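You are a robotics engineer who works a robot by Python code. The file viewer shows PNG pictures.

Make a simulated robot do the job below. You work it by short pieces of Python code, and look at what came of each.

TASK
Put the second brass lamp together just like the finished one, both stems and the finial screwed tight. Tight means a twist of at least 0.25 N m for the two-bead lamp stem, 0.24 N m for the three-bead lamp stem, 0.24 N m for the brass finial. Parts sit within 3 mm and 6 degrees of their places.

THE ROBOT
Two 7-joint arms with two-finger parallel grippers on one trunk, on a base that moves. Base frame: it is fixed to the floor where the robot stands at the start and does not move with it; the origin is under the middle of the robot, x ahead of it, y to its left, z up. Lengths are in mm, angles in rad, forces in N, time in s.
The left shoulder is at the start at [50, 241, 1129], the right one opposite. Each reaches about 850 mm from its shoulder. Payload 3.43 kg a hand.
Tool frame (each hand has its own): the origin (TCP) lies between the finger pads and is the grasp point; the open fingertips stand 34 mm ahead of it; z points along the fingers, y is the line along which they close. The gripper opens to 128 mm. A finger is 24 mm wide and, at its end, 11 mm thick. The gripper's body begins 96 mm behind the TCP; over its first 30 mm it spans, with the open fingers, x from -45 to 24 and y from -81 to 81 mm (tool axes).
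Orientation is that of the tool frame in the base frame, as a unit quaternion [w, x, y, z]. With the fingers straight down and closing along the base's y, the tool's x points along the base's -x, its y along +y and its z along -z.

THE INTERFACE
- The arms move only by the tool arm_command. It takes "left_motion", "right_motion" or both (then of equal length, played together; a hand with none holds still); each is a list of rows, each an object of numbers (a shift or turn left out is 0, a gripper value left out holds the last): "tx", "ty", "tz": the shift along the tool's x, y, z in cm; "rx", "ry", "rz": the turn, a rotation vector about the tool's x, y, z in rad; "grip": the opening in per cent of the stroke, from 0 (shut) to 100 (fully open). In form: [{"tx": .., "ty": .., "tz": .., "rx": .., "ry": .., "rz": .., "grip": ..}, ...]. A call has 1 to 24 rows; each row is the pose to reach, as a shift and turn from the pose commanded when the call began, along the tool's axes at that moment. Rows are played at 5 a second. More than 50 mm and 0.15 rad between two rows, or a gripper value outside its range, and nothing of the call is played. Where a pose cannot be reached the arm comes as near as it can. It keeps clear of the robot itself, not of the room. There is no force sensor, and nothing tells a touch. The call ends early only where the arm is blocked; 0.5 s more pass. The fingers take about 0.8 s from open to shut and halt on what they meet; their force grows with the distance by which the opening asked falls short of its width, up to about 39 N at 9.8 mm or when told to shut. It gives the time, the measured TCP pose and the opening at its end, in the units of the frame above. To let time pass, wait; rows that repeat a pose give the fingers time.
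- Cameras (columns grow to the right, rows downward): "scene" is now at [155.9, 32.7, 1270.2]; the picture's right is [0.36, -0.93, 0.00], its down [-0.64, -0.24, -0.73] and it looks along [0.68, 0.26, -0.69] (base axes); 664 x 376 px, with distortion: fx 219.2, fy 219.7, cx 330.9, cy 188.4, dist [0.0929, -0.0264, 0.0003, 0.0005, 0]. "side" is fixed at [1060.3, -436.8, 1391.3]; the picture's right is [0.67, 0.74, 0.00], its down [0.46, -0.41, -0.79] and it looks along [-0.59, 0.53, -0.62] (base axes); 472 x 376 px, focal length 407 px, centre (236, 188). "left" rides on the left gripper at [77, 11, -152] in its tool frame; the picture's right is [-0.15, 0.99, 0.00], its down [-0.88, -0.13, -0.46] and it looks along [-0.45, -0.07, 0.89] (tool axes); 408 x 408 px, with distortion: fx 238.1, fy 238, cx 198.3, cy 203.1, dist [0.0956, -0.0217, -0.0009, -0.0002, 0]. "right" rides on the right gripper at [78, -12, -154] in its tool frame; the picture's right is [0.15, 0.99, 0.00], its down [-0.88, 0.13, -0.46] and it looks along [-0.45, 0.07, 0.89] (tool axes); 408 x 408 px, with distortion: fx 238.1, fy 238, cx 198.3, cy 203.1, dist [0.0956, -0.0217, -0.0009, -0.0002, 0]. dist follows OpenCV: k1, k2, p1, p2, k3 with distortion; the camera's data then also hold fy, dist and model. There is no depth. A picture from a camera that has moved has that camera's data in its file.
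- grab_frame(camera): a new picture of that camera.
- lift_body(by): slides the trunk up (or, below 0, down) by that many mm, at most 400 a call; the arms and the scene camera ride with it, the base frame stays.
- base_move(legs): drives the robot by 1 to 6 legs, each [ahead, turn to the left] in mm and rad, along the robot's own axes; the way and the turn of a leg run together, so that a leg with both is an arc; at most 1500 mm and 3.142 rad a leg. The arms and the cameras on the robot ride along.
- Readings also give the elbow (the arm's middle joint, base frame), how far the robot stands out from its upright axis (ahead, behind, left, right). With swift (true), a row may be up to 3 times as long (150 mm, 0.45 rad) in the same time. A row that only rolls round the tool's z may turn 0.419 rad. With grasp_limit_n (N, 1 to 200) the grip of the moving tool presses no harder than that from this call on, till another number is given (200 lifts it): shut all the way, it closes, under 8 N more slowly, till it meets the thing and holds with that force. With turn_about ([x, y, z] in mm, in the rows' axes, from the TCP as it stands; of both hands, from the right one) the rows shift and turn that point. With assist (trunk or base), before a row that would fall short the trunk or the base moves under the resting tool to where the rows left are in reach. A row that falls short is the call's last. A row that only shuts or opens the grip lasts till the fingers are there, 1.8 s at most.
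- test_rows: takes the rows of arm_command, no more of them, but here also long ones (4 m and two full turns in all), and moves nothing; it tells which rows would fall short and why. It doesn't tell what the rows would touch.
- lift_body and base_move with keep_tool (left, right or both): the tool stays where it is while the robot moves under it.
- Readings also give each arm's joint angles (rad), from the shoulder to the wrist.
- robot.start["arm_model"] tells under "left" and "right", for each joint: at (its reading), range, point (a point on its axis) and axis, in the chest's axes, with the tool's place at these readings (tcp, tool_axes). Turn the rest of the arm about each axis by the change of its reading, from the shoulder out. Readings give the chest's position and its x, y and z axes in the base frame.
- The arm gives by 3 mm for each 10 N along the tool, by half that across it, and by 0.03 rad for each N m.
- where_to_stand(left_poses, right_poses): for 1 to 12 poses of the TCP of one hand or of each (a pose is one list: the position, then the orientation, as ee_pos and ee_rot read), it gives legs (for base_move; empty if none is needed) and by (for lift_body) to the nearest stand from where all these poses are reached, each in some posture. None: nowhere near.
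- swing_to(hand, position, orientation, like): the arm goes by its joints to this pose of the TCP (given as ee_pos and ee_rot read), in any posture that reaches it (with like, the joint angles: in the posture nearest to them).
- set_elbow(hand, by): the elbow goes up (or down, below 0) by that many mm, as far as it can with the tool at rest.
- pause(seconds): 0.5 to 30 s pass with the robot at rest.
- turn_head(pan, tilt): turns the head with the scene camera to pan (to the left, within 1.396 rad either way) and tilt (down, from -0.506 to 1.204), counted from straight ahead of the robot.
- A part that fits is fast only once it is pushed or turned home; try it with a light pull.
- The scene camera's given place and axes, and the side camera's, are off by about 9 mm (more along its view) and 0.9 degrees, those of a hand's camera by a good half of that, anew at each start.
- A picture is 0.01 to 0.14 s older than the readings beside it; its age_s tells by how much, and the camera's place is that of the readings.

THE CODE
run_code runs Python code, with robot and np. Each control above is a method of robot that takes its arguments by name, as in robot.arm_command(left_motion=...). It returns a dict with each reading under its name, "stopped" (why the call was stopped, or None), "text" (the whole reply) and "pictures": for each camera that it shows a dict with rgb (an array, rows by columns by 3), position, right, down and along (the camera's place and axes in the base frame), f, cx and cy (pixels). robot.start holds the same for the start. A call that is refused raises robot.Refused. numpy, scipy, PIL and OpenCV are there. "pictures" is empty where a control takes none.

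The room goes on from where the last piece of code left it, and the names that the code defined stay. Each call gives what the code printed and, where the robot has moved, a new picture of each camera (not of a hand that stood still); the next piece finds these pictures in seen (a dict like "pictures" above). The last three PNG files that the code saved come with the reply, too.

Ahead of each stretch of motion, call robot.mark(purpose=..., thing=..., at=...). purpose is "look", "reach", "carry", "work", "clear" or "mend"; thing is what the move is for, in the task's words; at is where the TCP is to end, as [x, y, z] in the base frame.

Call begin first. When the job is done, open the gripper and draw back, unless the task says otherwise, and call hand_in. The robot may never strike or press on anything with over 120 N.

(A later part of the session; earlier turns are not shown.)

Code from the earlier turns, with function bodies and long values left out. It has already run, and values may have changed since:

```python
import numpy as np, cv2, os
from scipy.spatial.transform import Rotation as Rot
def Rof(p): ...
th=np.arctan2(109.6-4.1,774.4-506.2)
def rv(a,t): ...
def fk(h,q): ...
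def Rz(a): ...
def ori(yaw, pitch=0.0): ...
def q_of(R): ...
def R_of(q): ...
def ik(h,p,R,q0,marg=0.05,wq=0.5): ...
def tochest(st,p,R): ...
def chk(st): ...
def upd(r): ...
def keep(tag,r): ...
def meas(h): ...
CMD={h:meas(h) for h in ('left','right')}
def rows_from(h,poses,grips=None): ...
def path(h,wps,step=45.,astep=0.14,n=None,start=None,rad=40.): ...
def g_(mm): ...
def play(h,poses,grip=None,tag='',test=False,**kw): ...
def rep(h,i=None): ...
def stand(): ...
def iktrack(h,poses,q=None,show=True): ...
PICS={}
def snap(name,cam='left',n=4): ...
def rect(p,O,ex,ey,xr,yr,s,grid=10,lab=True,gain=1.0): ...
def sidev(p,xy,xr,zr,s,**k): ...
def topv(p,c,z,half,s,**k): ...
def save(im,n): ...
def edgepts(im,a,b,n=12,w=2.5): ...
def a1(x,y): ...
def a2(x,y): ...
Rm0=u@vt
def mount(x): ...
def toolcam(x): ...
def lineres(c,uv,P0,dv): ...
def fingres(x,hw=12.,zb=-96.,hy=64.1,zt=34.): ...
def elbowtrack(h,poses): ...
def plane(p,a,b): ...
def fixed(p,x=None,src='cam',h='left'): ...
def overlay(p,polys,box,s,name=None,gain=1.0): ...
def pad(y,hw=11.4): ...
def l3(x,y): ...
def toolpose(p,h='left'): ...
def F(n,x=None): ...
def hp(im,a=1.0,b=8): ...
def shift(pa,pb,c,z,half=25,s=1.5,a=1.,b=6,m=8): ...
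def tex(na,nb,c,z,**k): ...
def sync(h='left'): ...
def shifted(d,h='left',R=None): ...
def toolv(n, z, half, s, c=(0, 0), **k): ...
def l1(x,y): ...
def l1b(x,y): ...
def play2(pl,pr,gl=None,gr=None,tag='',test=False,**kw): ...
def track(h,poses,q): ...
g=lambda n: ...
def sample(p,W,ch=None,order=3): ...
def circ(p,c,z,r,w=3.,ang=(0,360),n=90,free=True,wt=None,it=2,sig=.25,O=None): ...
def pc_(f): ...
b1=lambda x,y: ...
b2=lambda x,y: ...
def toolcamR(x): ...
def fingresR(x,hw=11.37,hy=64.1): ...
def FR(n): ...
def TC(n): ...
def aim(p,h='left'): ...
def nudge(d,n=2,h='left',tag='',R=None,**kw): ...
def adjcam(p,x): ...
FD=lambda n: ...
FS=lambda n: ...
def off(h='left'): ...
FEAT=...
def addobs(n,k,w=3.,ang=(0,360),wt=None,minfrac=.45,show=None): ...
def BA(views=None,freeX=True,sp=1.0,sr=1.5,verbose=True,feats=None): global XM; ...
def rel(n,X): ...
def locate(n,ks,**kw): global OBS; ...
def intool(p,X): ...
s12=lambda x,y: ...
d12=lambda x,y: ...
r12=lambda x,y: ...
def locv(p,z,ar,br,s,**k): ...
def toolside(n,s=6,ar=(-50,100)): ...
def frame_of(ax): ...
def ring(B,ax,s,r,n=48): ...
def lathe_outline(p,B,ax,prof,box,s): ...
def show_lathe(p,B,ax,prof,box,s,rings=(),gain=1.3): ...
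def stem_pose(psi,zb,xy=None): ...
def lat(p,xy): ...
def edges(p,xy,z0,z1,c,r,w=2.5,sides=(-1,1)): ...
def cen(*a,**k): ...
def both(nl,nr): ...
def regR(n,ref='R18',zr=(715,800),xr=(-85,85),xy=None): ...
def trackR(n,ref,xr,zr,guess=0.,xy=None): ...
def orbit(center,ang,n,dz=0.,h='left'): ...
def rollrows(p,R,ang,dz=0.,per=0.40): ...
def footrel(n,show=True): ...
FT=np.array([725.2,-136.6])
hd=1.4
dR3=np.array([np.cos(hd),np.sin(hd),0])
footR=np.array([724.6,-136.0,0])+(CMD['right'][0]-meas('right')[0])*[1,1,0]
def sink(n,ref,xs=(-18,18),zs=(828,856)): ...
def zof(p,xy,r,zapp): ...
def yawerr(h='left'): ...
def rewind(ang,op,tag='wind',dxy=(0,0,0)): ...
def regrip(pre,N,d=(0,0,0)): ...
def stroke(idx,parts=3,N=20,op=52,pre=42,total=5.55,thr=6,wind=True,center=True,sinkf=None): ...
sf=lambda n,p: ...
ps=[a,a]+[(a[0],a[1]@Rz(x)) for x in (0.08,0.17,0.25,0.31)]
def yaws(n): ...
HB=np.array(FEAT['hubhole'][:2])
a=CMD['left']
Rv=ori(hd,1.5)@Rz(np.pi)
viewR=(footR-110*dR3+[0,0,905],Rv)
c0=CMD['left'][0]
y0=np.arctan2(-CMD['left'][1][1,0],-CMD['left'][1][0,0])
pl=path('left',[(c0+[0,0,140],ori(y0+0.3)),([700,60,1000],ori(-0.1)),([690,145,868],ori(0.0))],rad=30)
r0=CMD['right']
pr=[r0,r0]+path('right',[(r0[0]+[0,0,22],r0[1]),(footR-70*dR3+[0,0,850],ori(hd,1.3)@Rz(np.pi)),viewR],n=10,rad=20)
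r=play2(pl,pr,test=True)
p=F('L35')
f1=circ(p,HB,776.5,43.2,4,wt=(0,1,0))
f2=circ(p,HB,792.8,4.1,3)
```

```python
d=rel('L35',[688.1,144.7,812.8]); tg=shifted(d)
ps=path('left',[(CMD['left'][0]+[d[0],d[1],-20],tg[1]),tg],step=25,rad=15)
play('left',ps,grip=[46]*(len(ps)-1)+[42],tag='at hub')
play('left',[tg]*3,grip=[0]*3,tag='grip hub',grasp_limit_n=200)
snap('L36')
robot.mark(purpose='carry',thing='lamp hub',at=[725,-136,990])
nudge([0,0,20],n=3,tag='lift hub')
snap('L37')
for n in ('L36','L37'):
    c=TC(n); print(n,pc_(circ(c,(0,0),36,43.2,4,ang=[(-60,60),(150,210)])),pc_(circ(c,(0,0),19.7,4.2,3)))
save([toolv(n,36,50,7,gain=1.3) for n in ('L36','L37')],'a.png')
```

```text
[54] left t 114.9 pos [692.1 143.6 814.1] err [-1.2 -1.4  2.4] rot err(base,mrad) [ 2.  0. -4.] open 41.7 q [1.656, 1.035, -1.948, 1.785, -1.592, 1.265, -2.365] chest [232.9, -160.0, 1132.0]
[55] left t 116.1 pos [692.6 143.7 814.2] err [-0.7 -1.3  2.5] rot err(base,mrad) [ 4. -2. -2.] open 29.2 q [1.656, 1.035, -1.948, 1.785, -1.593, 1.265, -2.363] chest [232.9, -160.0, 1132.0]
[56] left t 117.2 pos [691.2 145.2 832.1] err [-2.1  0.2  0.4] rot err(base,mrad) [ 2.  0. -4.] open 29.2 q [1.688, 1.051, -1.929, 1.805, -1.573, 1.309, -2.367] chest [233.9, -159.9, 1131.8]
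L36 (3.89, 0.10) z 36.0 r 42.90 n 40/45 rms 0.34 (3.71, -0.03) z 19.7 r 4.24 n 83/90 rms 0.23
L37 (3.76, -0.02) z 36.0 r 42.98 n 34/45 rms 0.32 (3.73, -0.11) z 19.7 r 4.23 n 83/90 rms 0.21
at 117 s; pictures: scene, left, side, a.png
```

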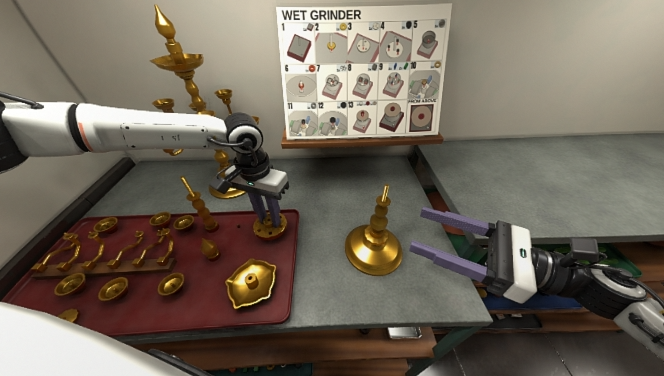

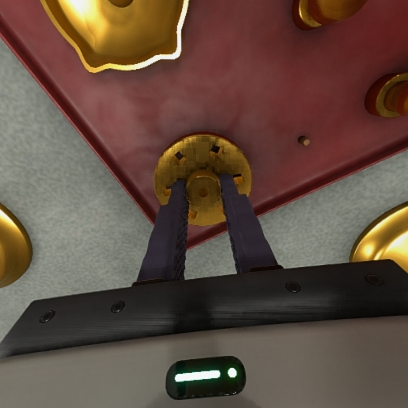

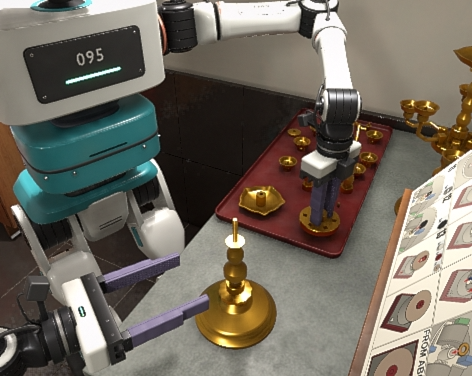

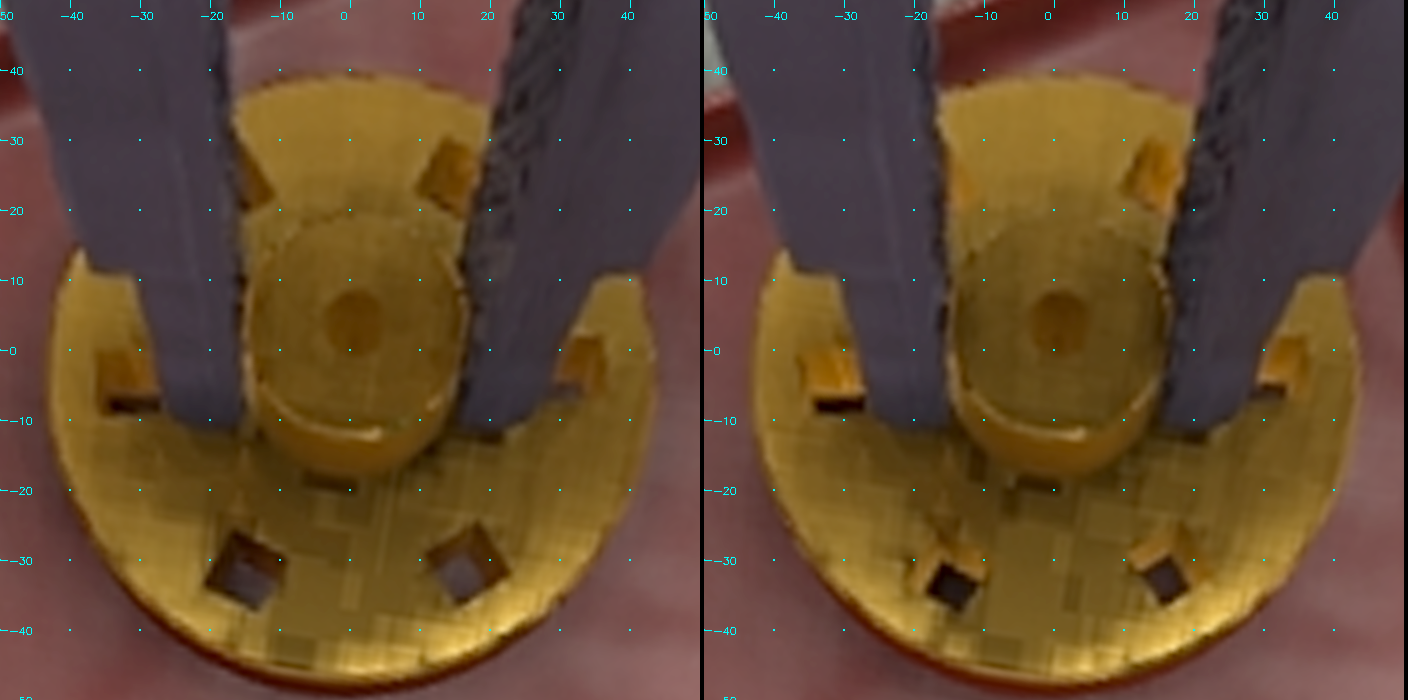

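```python
HT=np.array([3.2,0,37.3])   # hub plate top centre in the tool frame
c0=CMD['left'][0]; Rh=ori(-0.03)
tg=(np.r_[FT+[2.5,0.3],1042.5]-Rh@[HT[0],HT[1],0],Rh)
ps=path('left',[(c0+[0,-10,120],Rh),([715,-30,1065],Rh),(tg[0]+[0,8,18],Rh),tg],step=42)
play('left',ps,tag='hub over stud')
snap('L38'); snap('R38','right'); snap('S38','scene')
d=footrel('L38'); p=F('L38'); c=TC('L38')
print(pc_(circ(c,(3.2,0),37.3,43.2,4,ang=[(-60,60),(150,210)])),pc_(circ(c,(3.2,0),21,4.2,3)))
pR=FR('R38')
save([sidev(pR,FT,(-55,55),(920,1030),7,gain=1.3,grid=5),topv(p,FT,841,45,7)],'a.png')
```

```text
[57] left t 120.2 pos [ 728.8 -139.3 1043.2] err [-2.1 -2.9  0.7] rot err(base,mrad) [-2.03 -1.97  0.  ] open 29.1 q [1.969, 0.222, -1.688, 1.295, -1.192, 1.649, -2.07] chest [233.9, -160.1, 1131.5]
L38 rim (725.11, -136.84) z 765.0 r 74.44 n 42/42 rms 0.25 rel [-3.69  2.46] tool [ 3.76  2.35 -0.01]
(3.54, -0.23) z 37.3 r 42.91 n 28/45 rms 0.16 (3.47, -0.20) z 21.0 r 4.25 n 72/90 rms 0.23
at 120 s; pictures: scene, left, side, a.png
```

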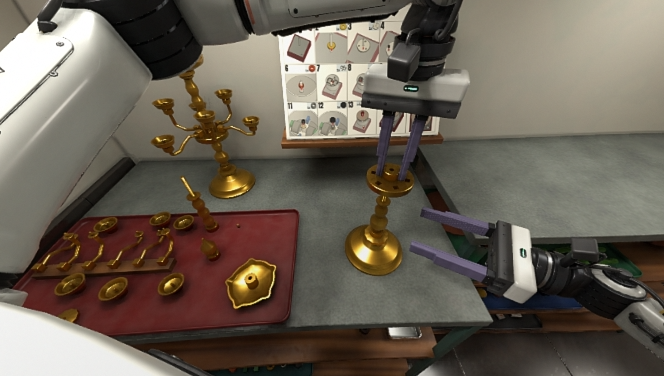

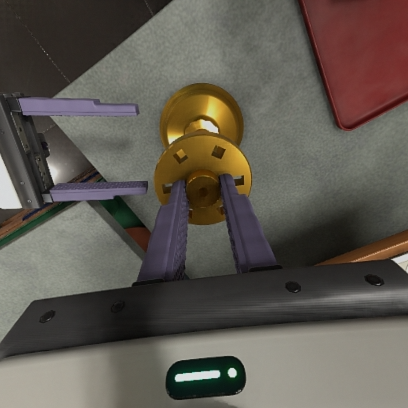

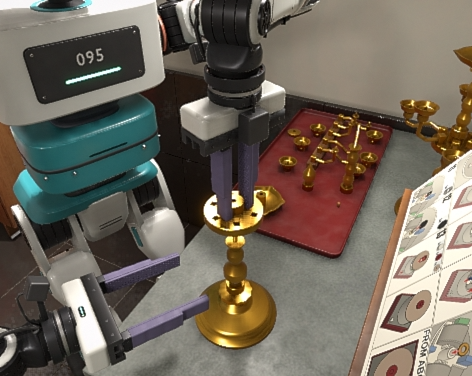

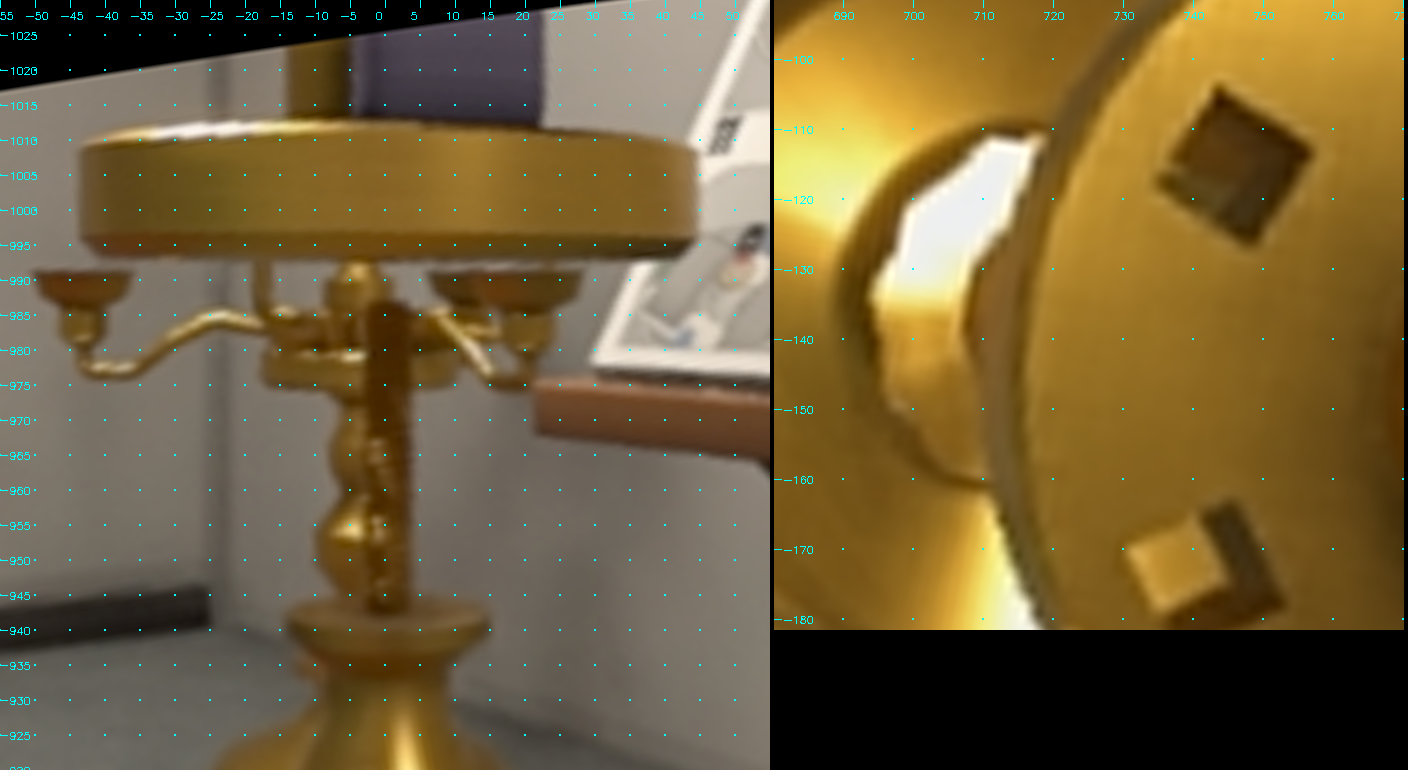

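```python
def hubcheck(i):
    pS,pR=FS('S%d'%i),FR('R%d'%i); z=F('L%d'%i)['tcp'][2]-37.3
    print('S hub',cen(pS,FT,z-10,z-5,0,43.4,w=6),'bead',cen(pS,FT,866,874,0,19.5,w=5),'small',cen(pS,FT,908,914,0,13.5,w=5),'foot',cen(pS,FT,752,758,0,75,w=6))
    print('R hub',cen(pR,FT,z-7,z+1,0.5,44.1,w=3),'collar',cen(pR,FT,939,941,0.5,14.7),'stud',cen(pR,FT,946,950,0.5,3.5,w=1.5))
hubcheck(38)
nudge([0.3,2.4,-4],n=2,tag='hub align')
snap('L39'); snap('R39','right'); snap('S39','scene',6); hubcheck(39); footrel('L39')
save([sidev(FR('R39'),FT,(-55,55),(920,1030),7,gain=1.3,grid=5),sidev(FS('S39'),FT,(-55,55),(850,1040),4,gain=1.3,grid=10)],'a.png')
```

```text
S hub (-0.55, 42.49) bead (-1.13, 19.85) small (-0.98, 13.83) foot (-1.37, 74.83)
R hub (0.54, 44.32) collar (0.49, 14.68) stud (0.72, 3.15)
[58] left t 121.1 pos [ 731.3 -136.  1038.1] err [ 0.1 -2.  -0.4] rot err(base,mrad) [-2.03 -1.97  0.  ] open 29.1 q [1.96, 0.23, -1.691, 1.304, -1.199, 1.642, -2.073] chest [233.9, -160.1, 1131.5]
S hub (-3.64, 42.17) bead (-1.14, 19.84) small (-1.04, 13.85) foot (-1.43, 74.9)
R hub (1.58, 43.77) collar (0.59, 14.65) stud (0.71, 3.03)
L39 rim (725.88, -136.17) z 765.0 r 74.44 n 42/42 rms 0.24 rel [-5.42 -0.17] tool [ 5.42 -0.34 -0.01]
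at 121 s; pictures: scene, left, side, a.png
```

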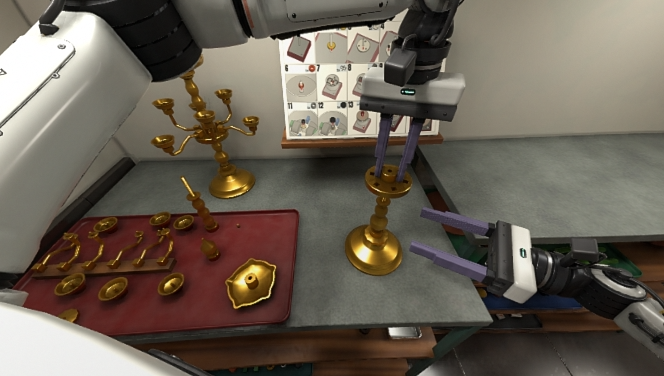

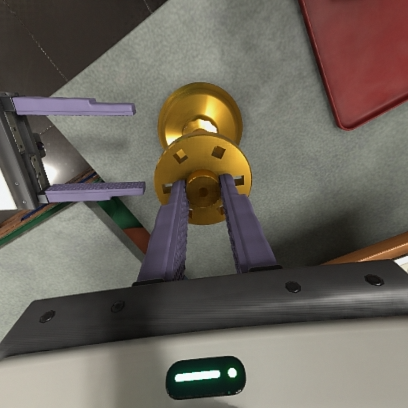

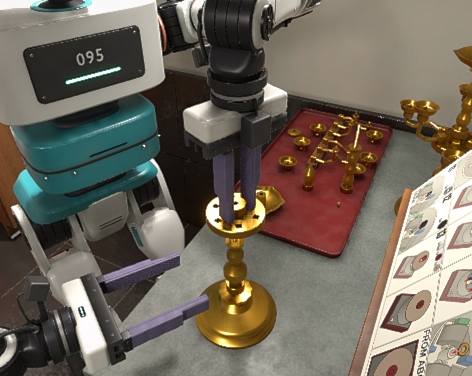

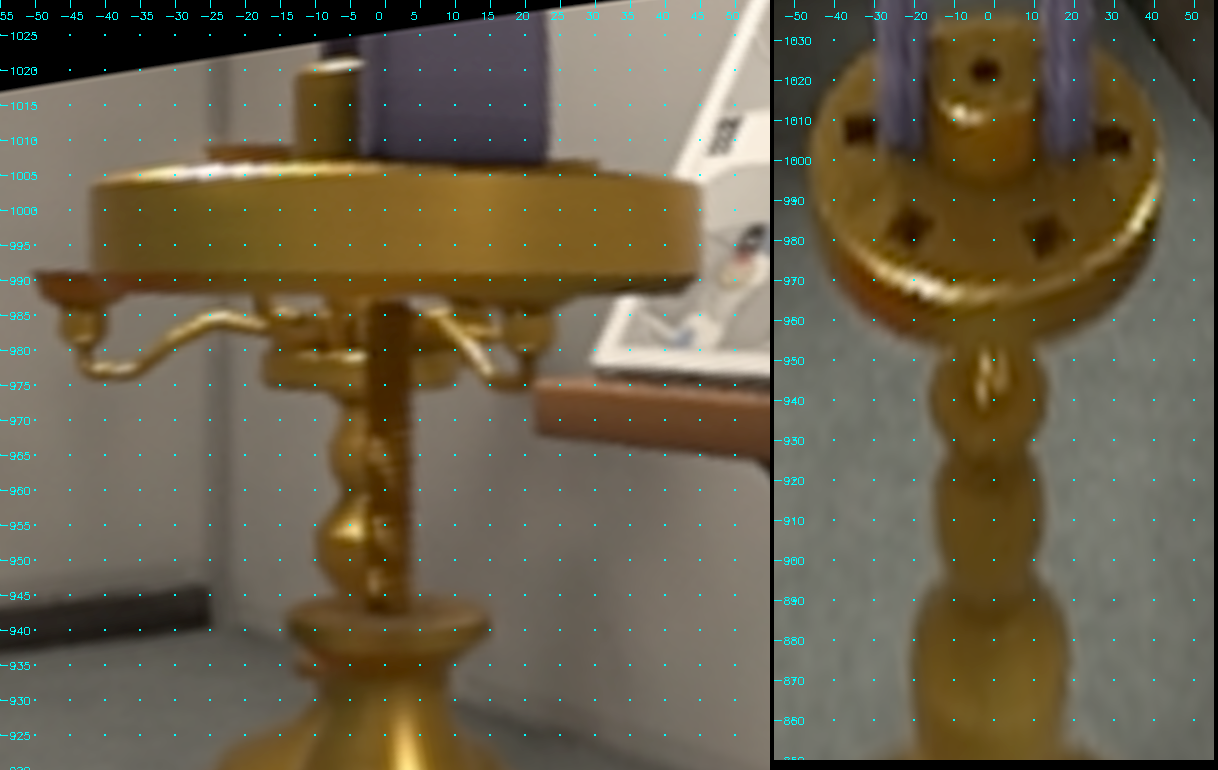

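```python
c0=CMD['left']
ps=[(c0[0]+d,c0[1]) for d in ([-1.3,-.5,0],[-1.3,-.5,-1],[-1.3,-.5,-3.5],[-1.3,-.5,-6])]
play('left',ps,tag='hub enter')
snap('L40'); snap('R40','right'); footrel('L40')
pR=FR('R40'); print('R hub',cen(pR,FT,988,995,0.5,44,w=3))
save([sidev(pR,FT,(-55,55),(920,1030),7,gain=1.3,grid=5),toolv('L40',21,25,12,gain=1.3)],'a.png')
```

```text
[59] left t 122.1 pos [ 728.6 -136.6 1034.3] err [-1.3 -2.1  1.8] rot err(base,mrad) [ 1.94 -4.03  0.  ] open 29.1 q [1.955, 0.236, -1.695, 1.325, -1.206, 1.63, -2.059] chest [234.1, -160.1, 1131.5]
L40 rim (724.97, -135.95) z 765.0 r 74.44 n 42/42 rms 0.21 rel [-3.63  0.65] tool [ 3.65  0.54 -0.01]
R hub (0.1, 43.63)
at 122 s; pictures: scene, left, side, a.png
```

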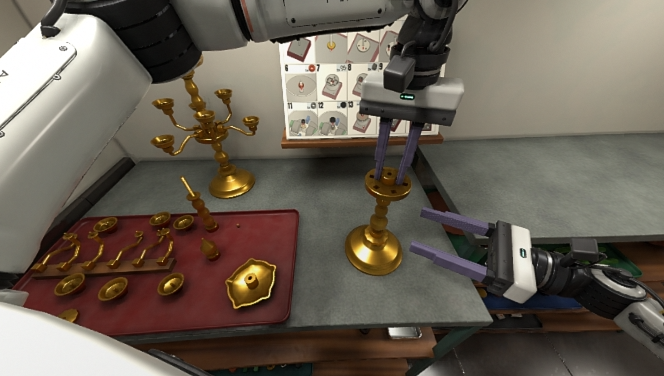

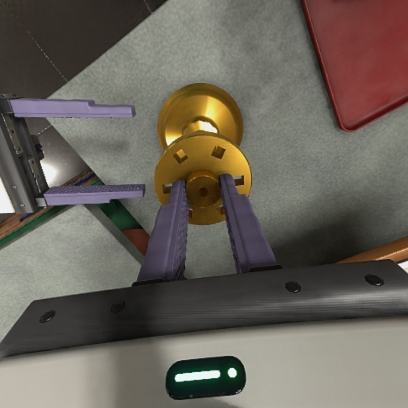

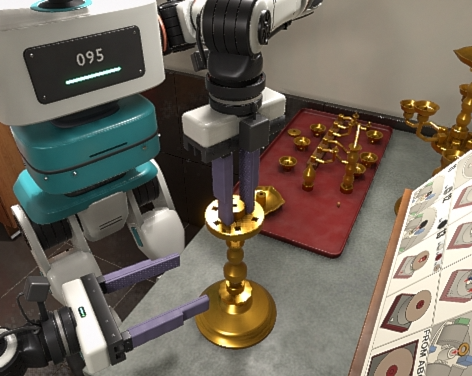

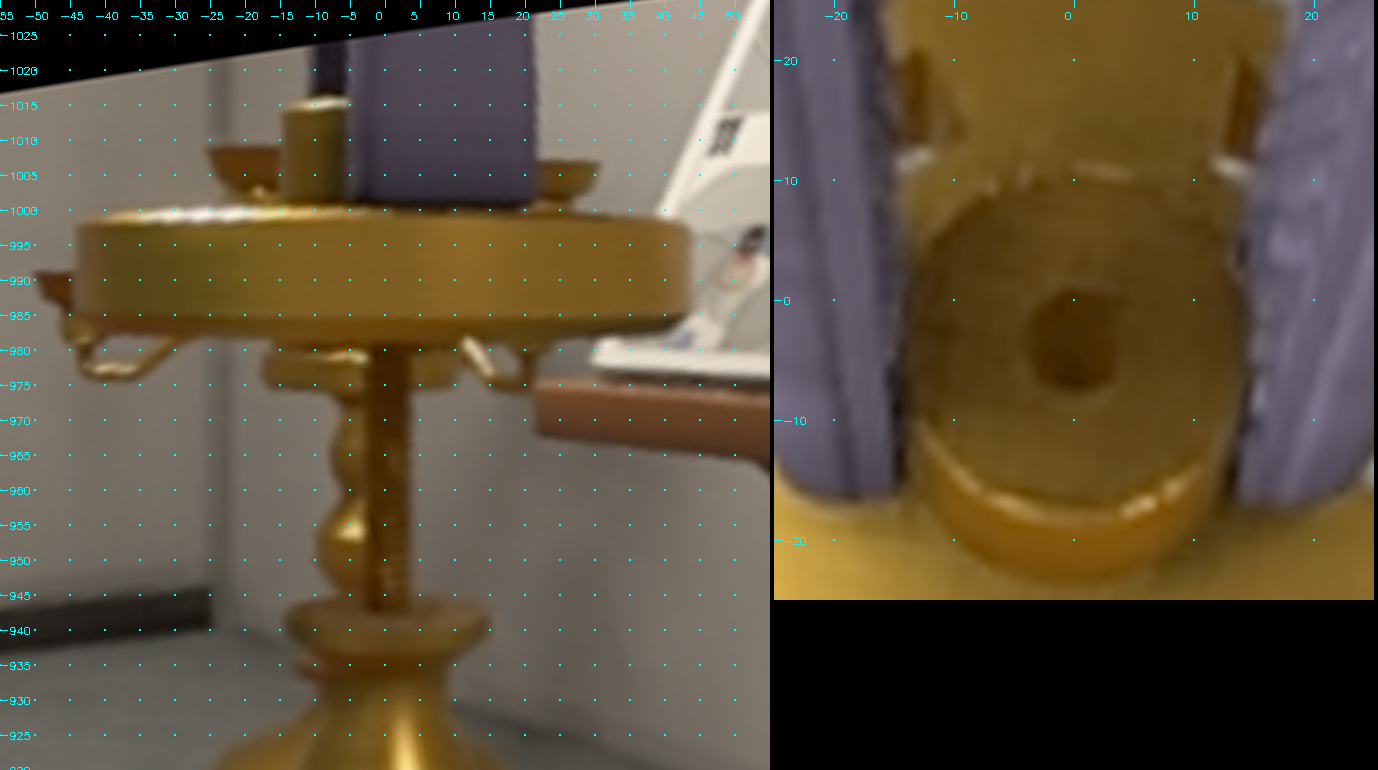

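```python
nudge([0.3,0.2,-41],n=9,tag='hub down')
snap('L41'); snap('R41','right'); footrel('L41')
pR=FR('R41')
save([sidev(pR,FT,(-55,55),(900,1010),7,gain=1.3,grid=5),toolv('L41',37.3,50,7,gain=1.3)],'a.png')
```

```text
[60] left t 124.2 pos [ 728.9 -135.8  993.7] err [-1.3 -1.5  2.2] rot err(base,mrad) [-4.09 -5.94  4.  ] open 29.1 q [1.901, 0.255, -1.737, 1.384, -1.248, 1.548, -2.037] chest [234.0, -160.3, 1132.2]
L41 rim (725.52, -136.02) z 765.0 r 74.44 n 39/42 rms 0.17 rel [-3.38 -0.22] tool [ 3.37 -0.32 -0.02]
at 124 s; pictures: scene, left, side, a.png
```

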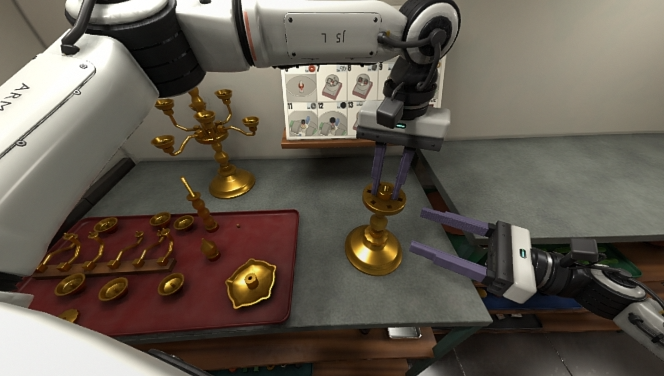

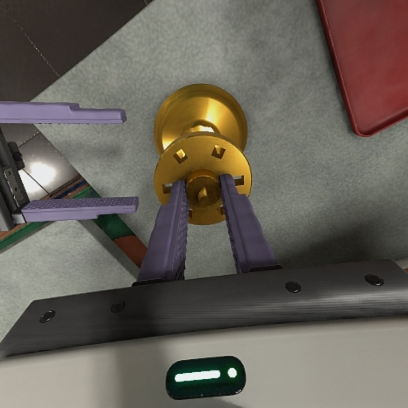

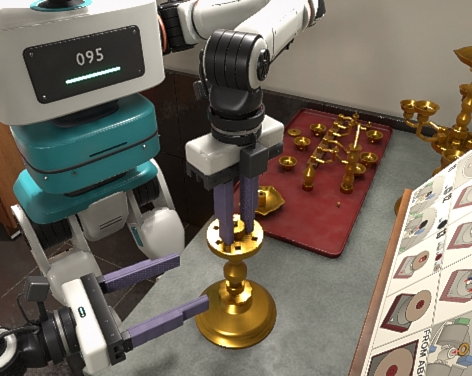

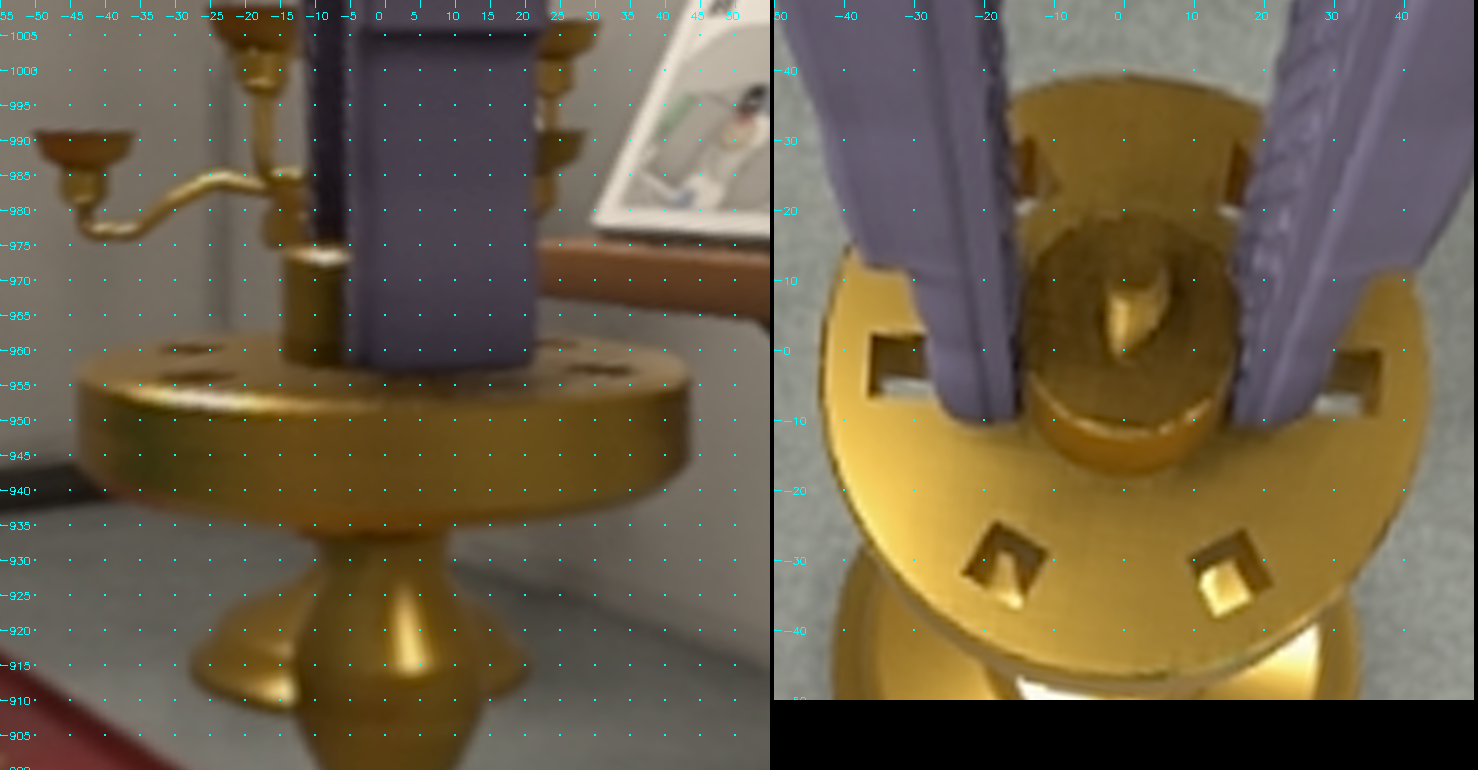

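```python
BL={1:(520.6,327.9),2:(501.6,377.1),3:(482.6,426.3),4:(463.7,475.5),5:(444.7,524.7),6:(425.7,573.9)}
eu=np.array([np.cos(th),np.sin(th),0]); ev=np.array([-np.sin(th),np.cos(th),0])
robot.mark(purpose='clear',thing='lamp hub',at=[729,-136,1040])
a=shifted([0,0,0.5]); play('left',[a,a],grip=[40,40],tag='release hub')
c0=CMD['left'][0]
hov=np.r_[BL[1],845]+3*eu+[2,0.5,-1]
ps=path('left',[(c0+[0,0,62],ori(0)),([620,80,990],ori(0.2)),(hov+[8,-25,60],ori(th)),(hov,ori(th))],rad=30)
r=play('left',ps,test=True); assert 'every row' in r['text']
robot.mark(purpose='reach',thing='high lamp arm',at=[*BL[1],812])
play('left',ps,grip=[40]*3+[28]*(len(ps)-3),tag='over arm1')
snap('L42'); snap('R42','right')
p=locate('L42',['cA','cB'])
def rackv(p,z,k,s=12,ur=(-20,30),vr=(-20,20),**kw): return rect(p,[*BL[k],z],eu,ev,ur,vr,s,**kw)
save([rackv(p,789.7,1,grid=5,gain=1.3),sidev(FR('R42'),FT,(-55,55),(920,1000),7,gain=1.3,grid=5)],'a.png')
```

```text
[61] left t 125.0 pos [ 729.1 -135.2  993. ] err [-1.1 -0.9  1. ] rot err(base,mrad) [-2.    0.03  0.  ] open 40.1 q [1.897, 0.251, -1.738, 1.375, -1.244, 1.553, -2.042] chest [233.5, -160.1, 1132.2]
15 every row is in reach
[62] left t 128.4 pos [524.6 330.9 842.8] err [-0.79  1.4  -1.2 ] rot err(base,mrad) [-6.64  2.81 -6.66] open 28.3 q [1.864, 1.888, -1.965, 2.07, -1.698, 1.515, -2.536] chest [233.6, -160.1, 1128.8]
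L42 cA (486.13, 264.58) z 789.6 r 24.21 n 60/60 rms 0.15 
L42 cB (443.57, 369.18) z 789.6 r 24.10 n 60/60 rms 0.09 
L42 adj [-1.18 -0.69 -0.49  0.31  0.36  0.64] tcp [523.42 330.21 842.31]
at 128 s; pictures: scene, left, side, a.png
```

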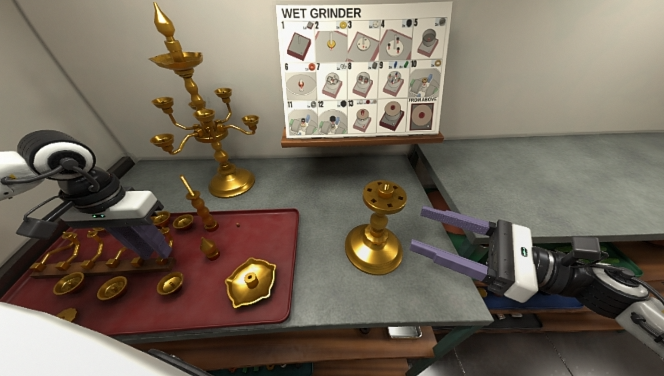

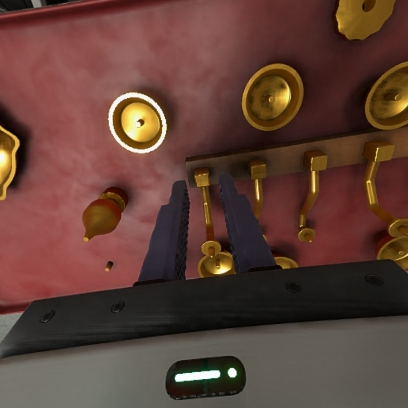

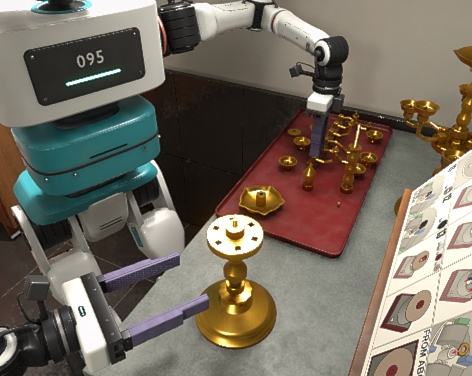

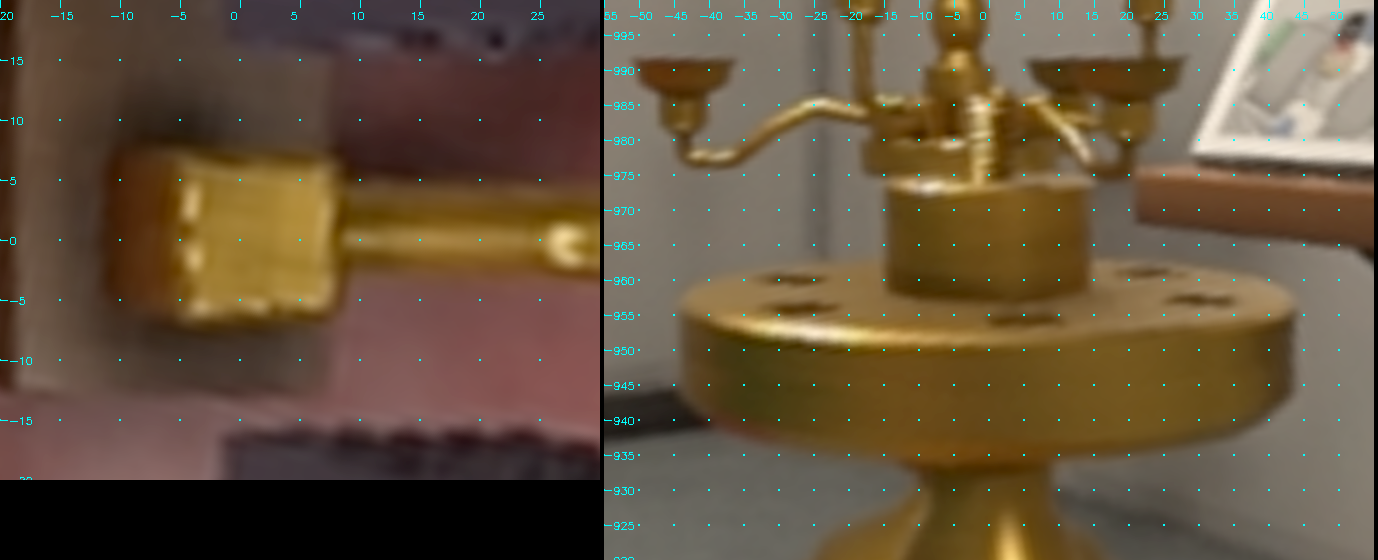

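```python
save(np.vstack([np.hstack([rackv(F(n),791,k,s=12,ur=(-16,16),vr=(-14,14),grid=5,gain=1.3) for n in ns]) for k,ns in ((4,('L0','L3b','L4','L42')),(3,('L0','L3b','L10','L42')),(1,('L0','L10','L11','L42')))]),'a.png')
PLT={}
for k,(du,z) in {1:(53,828),2:(83,781),3:(83,781),4:(53,829),5:(53,829),6:(83,781)}.items():
    FEAT['p%d'%k]=[*(np.array(BL[k])+du*eu[:2]),z,9.3]
for n,ks in {'L0':[1,2,3,4],'L3b':[4,5,6],'L10':[1,2],'L11':[1],'L13':[1,2,3],'L14':[1,2,3],'L42':[1,3]}.items():
    for k in ks: addobs(n,'p%d'%k,w=3.5,wt=(0,1,0),minfrac=.35)
BA(views=['L0','L3b','L4','L10','L11','L13','L14','L42','L1','L6'],verbose=False)
for k in range(1,7):
    x=np.array(FEAT['p%d'%k]); print(k,(x[:2]-BL[k])@eu[:2],(x[:2]-BL[k])@ev[:2],x[2:])
```

```text
L0 p1 (570.27, 347.33) z 828.0 r 8.85 n 56/60 rms 0.19 
L0 p2 (582.66, 407.82) z 781.0 r 8.80 n 54/60 rms 0.22 
L0 p3 (564.02, 456.15) z 781.0 r 8.90 n 51/60 rms 0.25 
L0 p4 (513.93, 493.41) z 829.0 r 9.09 n 58/60 rms 0.23 
L3b p4 (513.74, 493.27) z 829.0 r 8.72 n 55/60 rms 0.19 
L3b p5 (495.27, 542.09) z 829.0 r 9.01 n 57/60 rms 0.14 
L3b p6 (508.35, 602.39) z 781.0 r 9.12 n 60/60 rms 0.16 
L10 p1 (569.23, 347.19) z 828.0 r 8.87 n 60/60 rms 0.11 
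L10 p2 (583.64, 407.50) z 781.0 r 8.94 n 56/60 rms 0.17 
L11 p1 (568.91, 347.16) z 828.0 r 8.97 n 59/60 rms 0.12 
L13 p1 (570.22, 347.21) z 828.0 r 8.89 n 57/60 rms 0.14 
L13 p2 (582.42, 407.18) z 781.0 r 8.98 n 59/60 rms 0.16 
L13 p3 (563.93, 455.72) z 781.0 r 8.99 n 55/60 rms 0.19 
L14 p1 (569.98, 347.34) z 828.0 r 8.86 n 60/60 rms 0.10 
L14 p2 (582.77, 407.16) z 781.0 r 8.94 n 60/60 rms 0.14 
L14 p3 (564.30, 455.59) z 781.0 r 9.00 n 45/60 rms 0.11 
L42 p1 (570.68, 347.55) z 828.0 r 8.98 n 54/60 rms 0.24 
L42 p3 (564.08, 456.00) z 781.0 r 9.01 n 51/60 rms 0.23 
XM [ 9.03 -2.95 -8.26 -5.44 -4.33  5.65] [0.16 0.22 0.13 0.8  0.93 1.19] cost 123.7
1 52.98962157386668 -0.31326392809078063 [829.59   8.84]
2 87.58684508157052 -1.4269849381151405 [780.18   8.97]
3 87.55799171632596 -2.2687432982008677 [780.59   9.02]
4 53.54692994655079 -2.286246761005622 [829.33   8.79]
5 54.079220124746506 -2.733183786627646 [828.95   9.03]
6 87.95225948518161 -4.164103691753541 [781.03   9.13]
at 128 s; pictures: a.png
```

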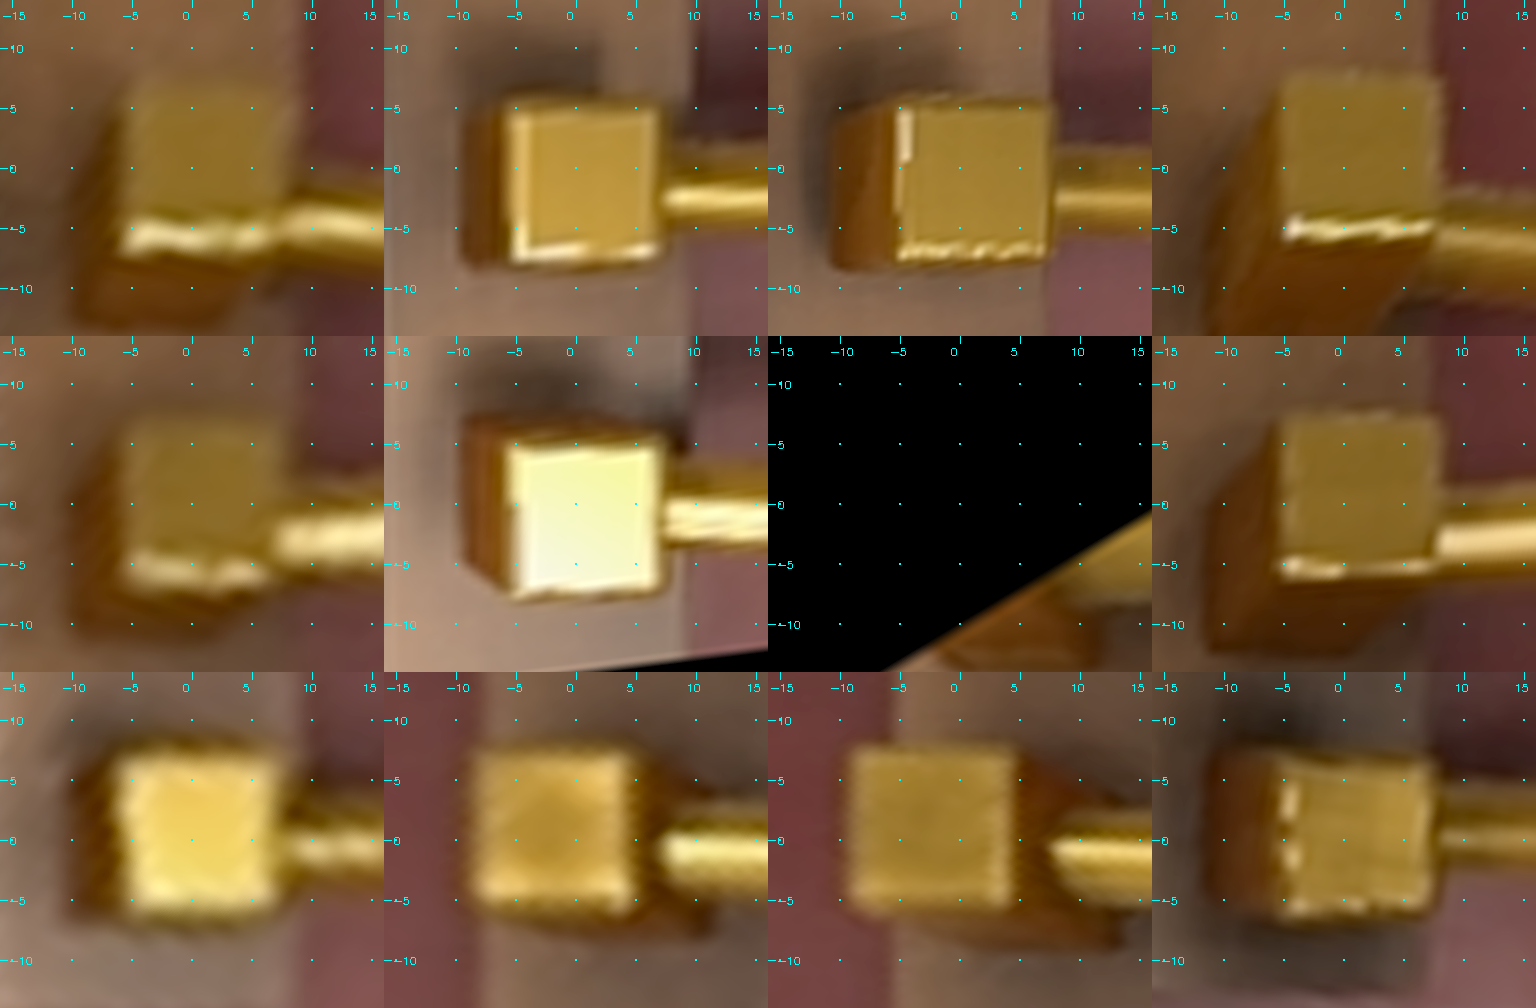

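```python
for k in BL: BL[k]=tuple(np.array(BL[k])+(-0.2+0.1*(k-1))*eu[:2]+(0.3-0.72*(k-1))*ev[:2])
def blockfit(n,c,z,half=6.75,w=2.5,cam=None):
    """edges of the block's top face in the tool frame: returns centre (x,y), widths"""
    p=cam or TC(n); out={}
    for nm,ax_,sg in (('x+',0,1),('x-',0,-1),('y+',1,1),('y-',1,-1)):
        ts=sg*half+np.linspace(-w,w,51); ss=np.linspace(-4,4,9); W=np.zeros((9,51,3)); W[...,2]=z
        W[...,ax_]=c[ax_]+ts[None,:]; W[...,1-ax_]=c[1-ax_]+ss[:,None]
        V,_=sample(p,W); g=np.linalg.norm(np.gradient(V.mean(0),axis=0),axis=1); g=np.clip(g-.6*g.max(),0,None); out[nm]=c[ax_]+g@ts/g.sum()
    return out
d=rel('L42',np.r_[BL[1],815]+3*eu); tg=shifted(d); print(d)
ps=path('left',[(CMD['left'][0]+[d[0],d[1],-10],tg[1]),tg],step=15,rad=8)
play('left',ps,grip=[26]*len(ps),tag='at arm1')
snap('L43'); p=locate('L43',['cA','cB']); b=intool(p,[*BL[1],794.5]); print('block in tool',b, blockfit('L43',b,b[2]))
save(toolv('L43',b[2],20,16,grid=5,gain=1.3),'a.png')
```

```text
[ -0.85  -0.89 -27.21]
[63] left t 129.8 pos [523.4 328.4 816.1] err [-1.14 -0.21 -0.69] rot err(base,mrad) [ 1.59  2.34 -4.69] open 26.1 q [1.911, 1.88, -2.11, 2.054, -1.761, 1.435, -2.522] chest [234.1, -160.3, 1134.3]
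L43 cA (485.23, 264.00) z 790.1 r 24.06 n 60/60 rms 0.12 
L43 cB (442.81, 368.19) z 790.1 r 24.01 n 60/60 rms 0.07 
L43 adj [ 0.09 -0.04 -0.13  0.25  0.12  0.03] tcp [523.49 328.36 815.97]
block in tool [ 2.99  0.86 21.48] {'x+': np.float64(9.023700399341847), 'x-': np.float64(-3.2483324475908306), 'y+': np.float64(6.5450252973581104), 'y-': np.float64(-5.611808452280029)}
at 130 s; pictures: scene, left, side, a.png
```

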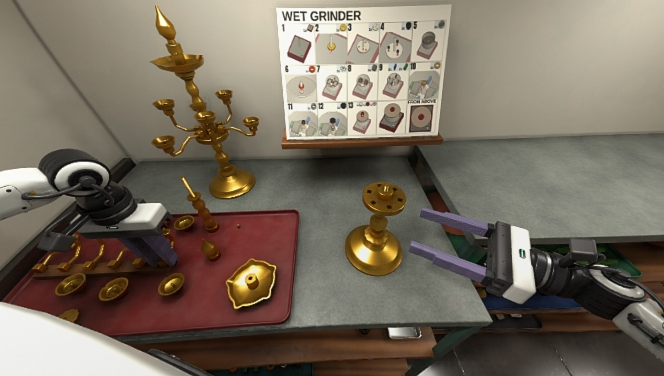

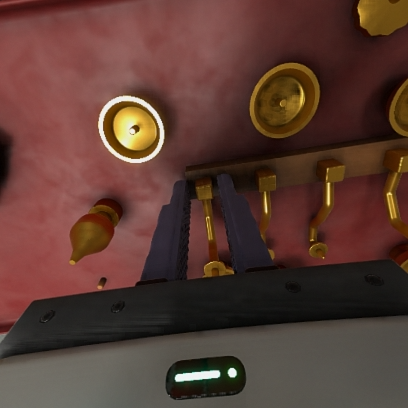

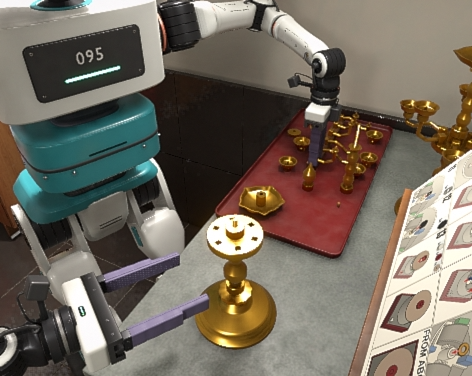

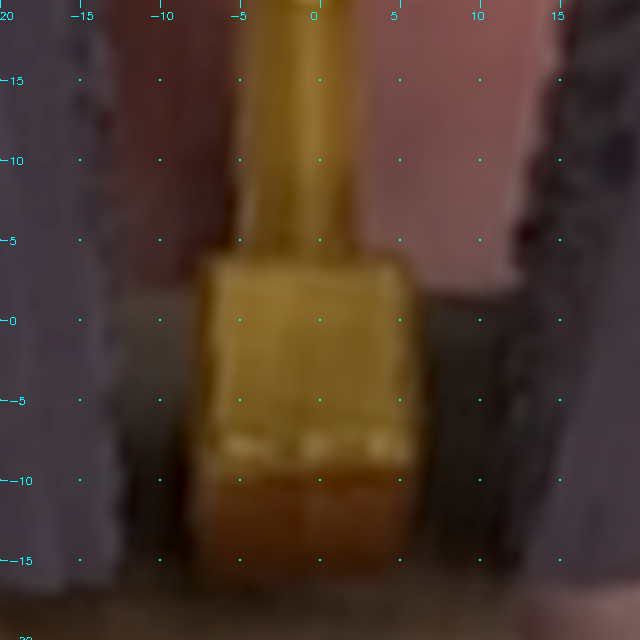

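```python
a=CMD['left']
play('left',[a]*4,grip=[16,0,0,0],tag='grip arm1',grasp_limit_n=30)
snap('L44')
robot.mark(purpose='carry',thing='high lamp arm',at=[753,-152,995])
c0=CMD['left']; play('left',[(c0[0]+[0,0,z],c0[1]) for z in (3,7,12,18,26)],tag='lift arm1')
snap('L45'); snap('D45','side')
for n in ('L44','L45'): print(blockfit(n,(2.9,0),21.5))
def innerv(n,x,s=14,**k): return rect(TC(n),[x,0,0],[0,-1,0],[0,0,-1],(-15,15),(-65,-10),s,**k)
save([toolv('L44',21.5,20,14,grid=5,gain=1.3),toolv('L45',21.5,20,14,c=(5,0),grid=5,gain=1.3),innerv('L45',2.9+4.3,grid=5,gain=1.5)],'a.png')
save(rect(FD('D45'),[*BL[1],0],eu,[0,0,1],(-30,80),(760,880),7,gain=1.3),'b.png')
```

```text
[64] left t 131.4 pos [522.2 328.1 816.9] err [-2.34 -0.51  0.11] rot err(base,mrad) [ 2.44  8.61 -6.66] open 13.2 q [1.909, 1.88, -2.108, 2.058, -1.765, 1.438, -2.517] chest [234.0, -160.2, 1134.3]
[65] left t 133.0 pos [523.6 327.  845.2] err [-0.94 -1.61  2.41] rot err(base,mrad) [-1.59 -2.34 -8.62] open 13.2 q [1.918, 1.895, -2.018, 2.077, -1.721, 1.522, -2.527] chest [234.2, -160.3, 1134.3]
{'x+': np.float64(8.52259499178093), 'x-': np.float64(-4.1287817351436615), 'y+': np.float64(6.662606152225865), 'y-': np.float64(-7.454290401013152)}
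{'x+': np.float64(10.102109670399603), 'x-': np.float64(-1.5147119707448922), 'y+': np.float64(5.304873449441325), 'y-': np.float64(-8.69913354280332)}
at 133 s; pictures: scene, left, side, a.png, b.png
```

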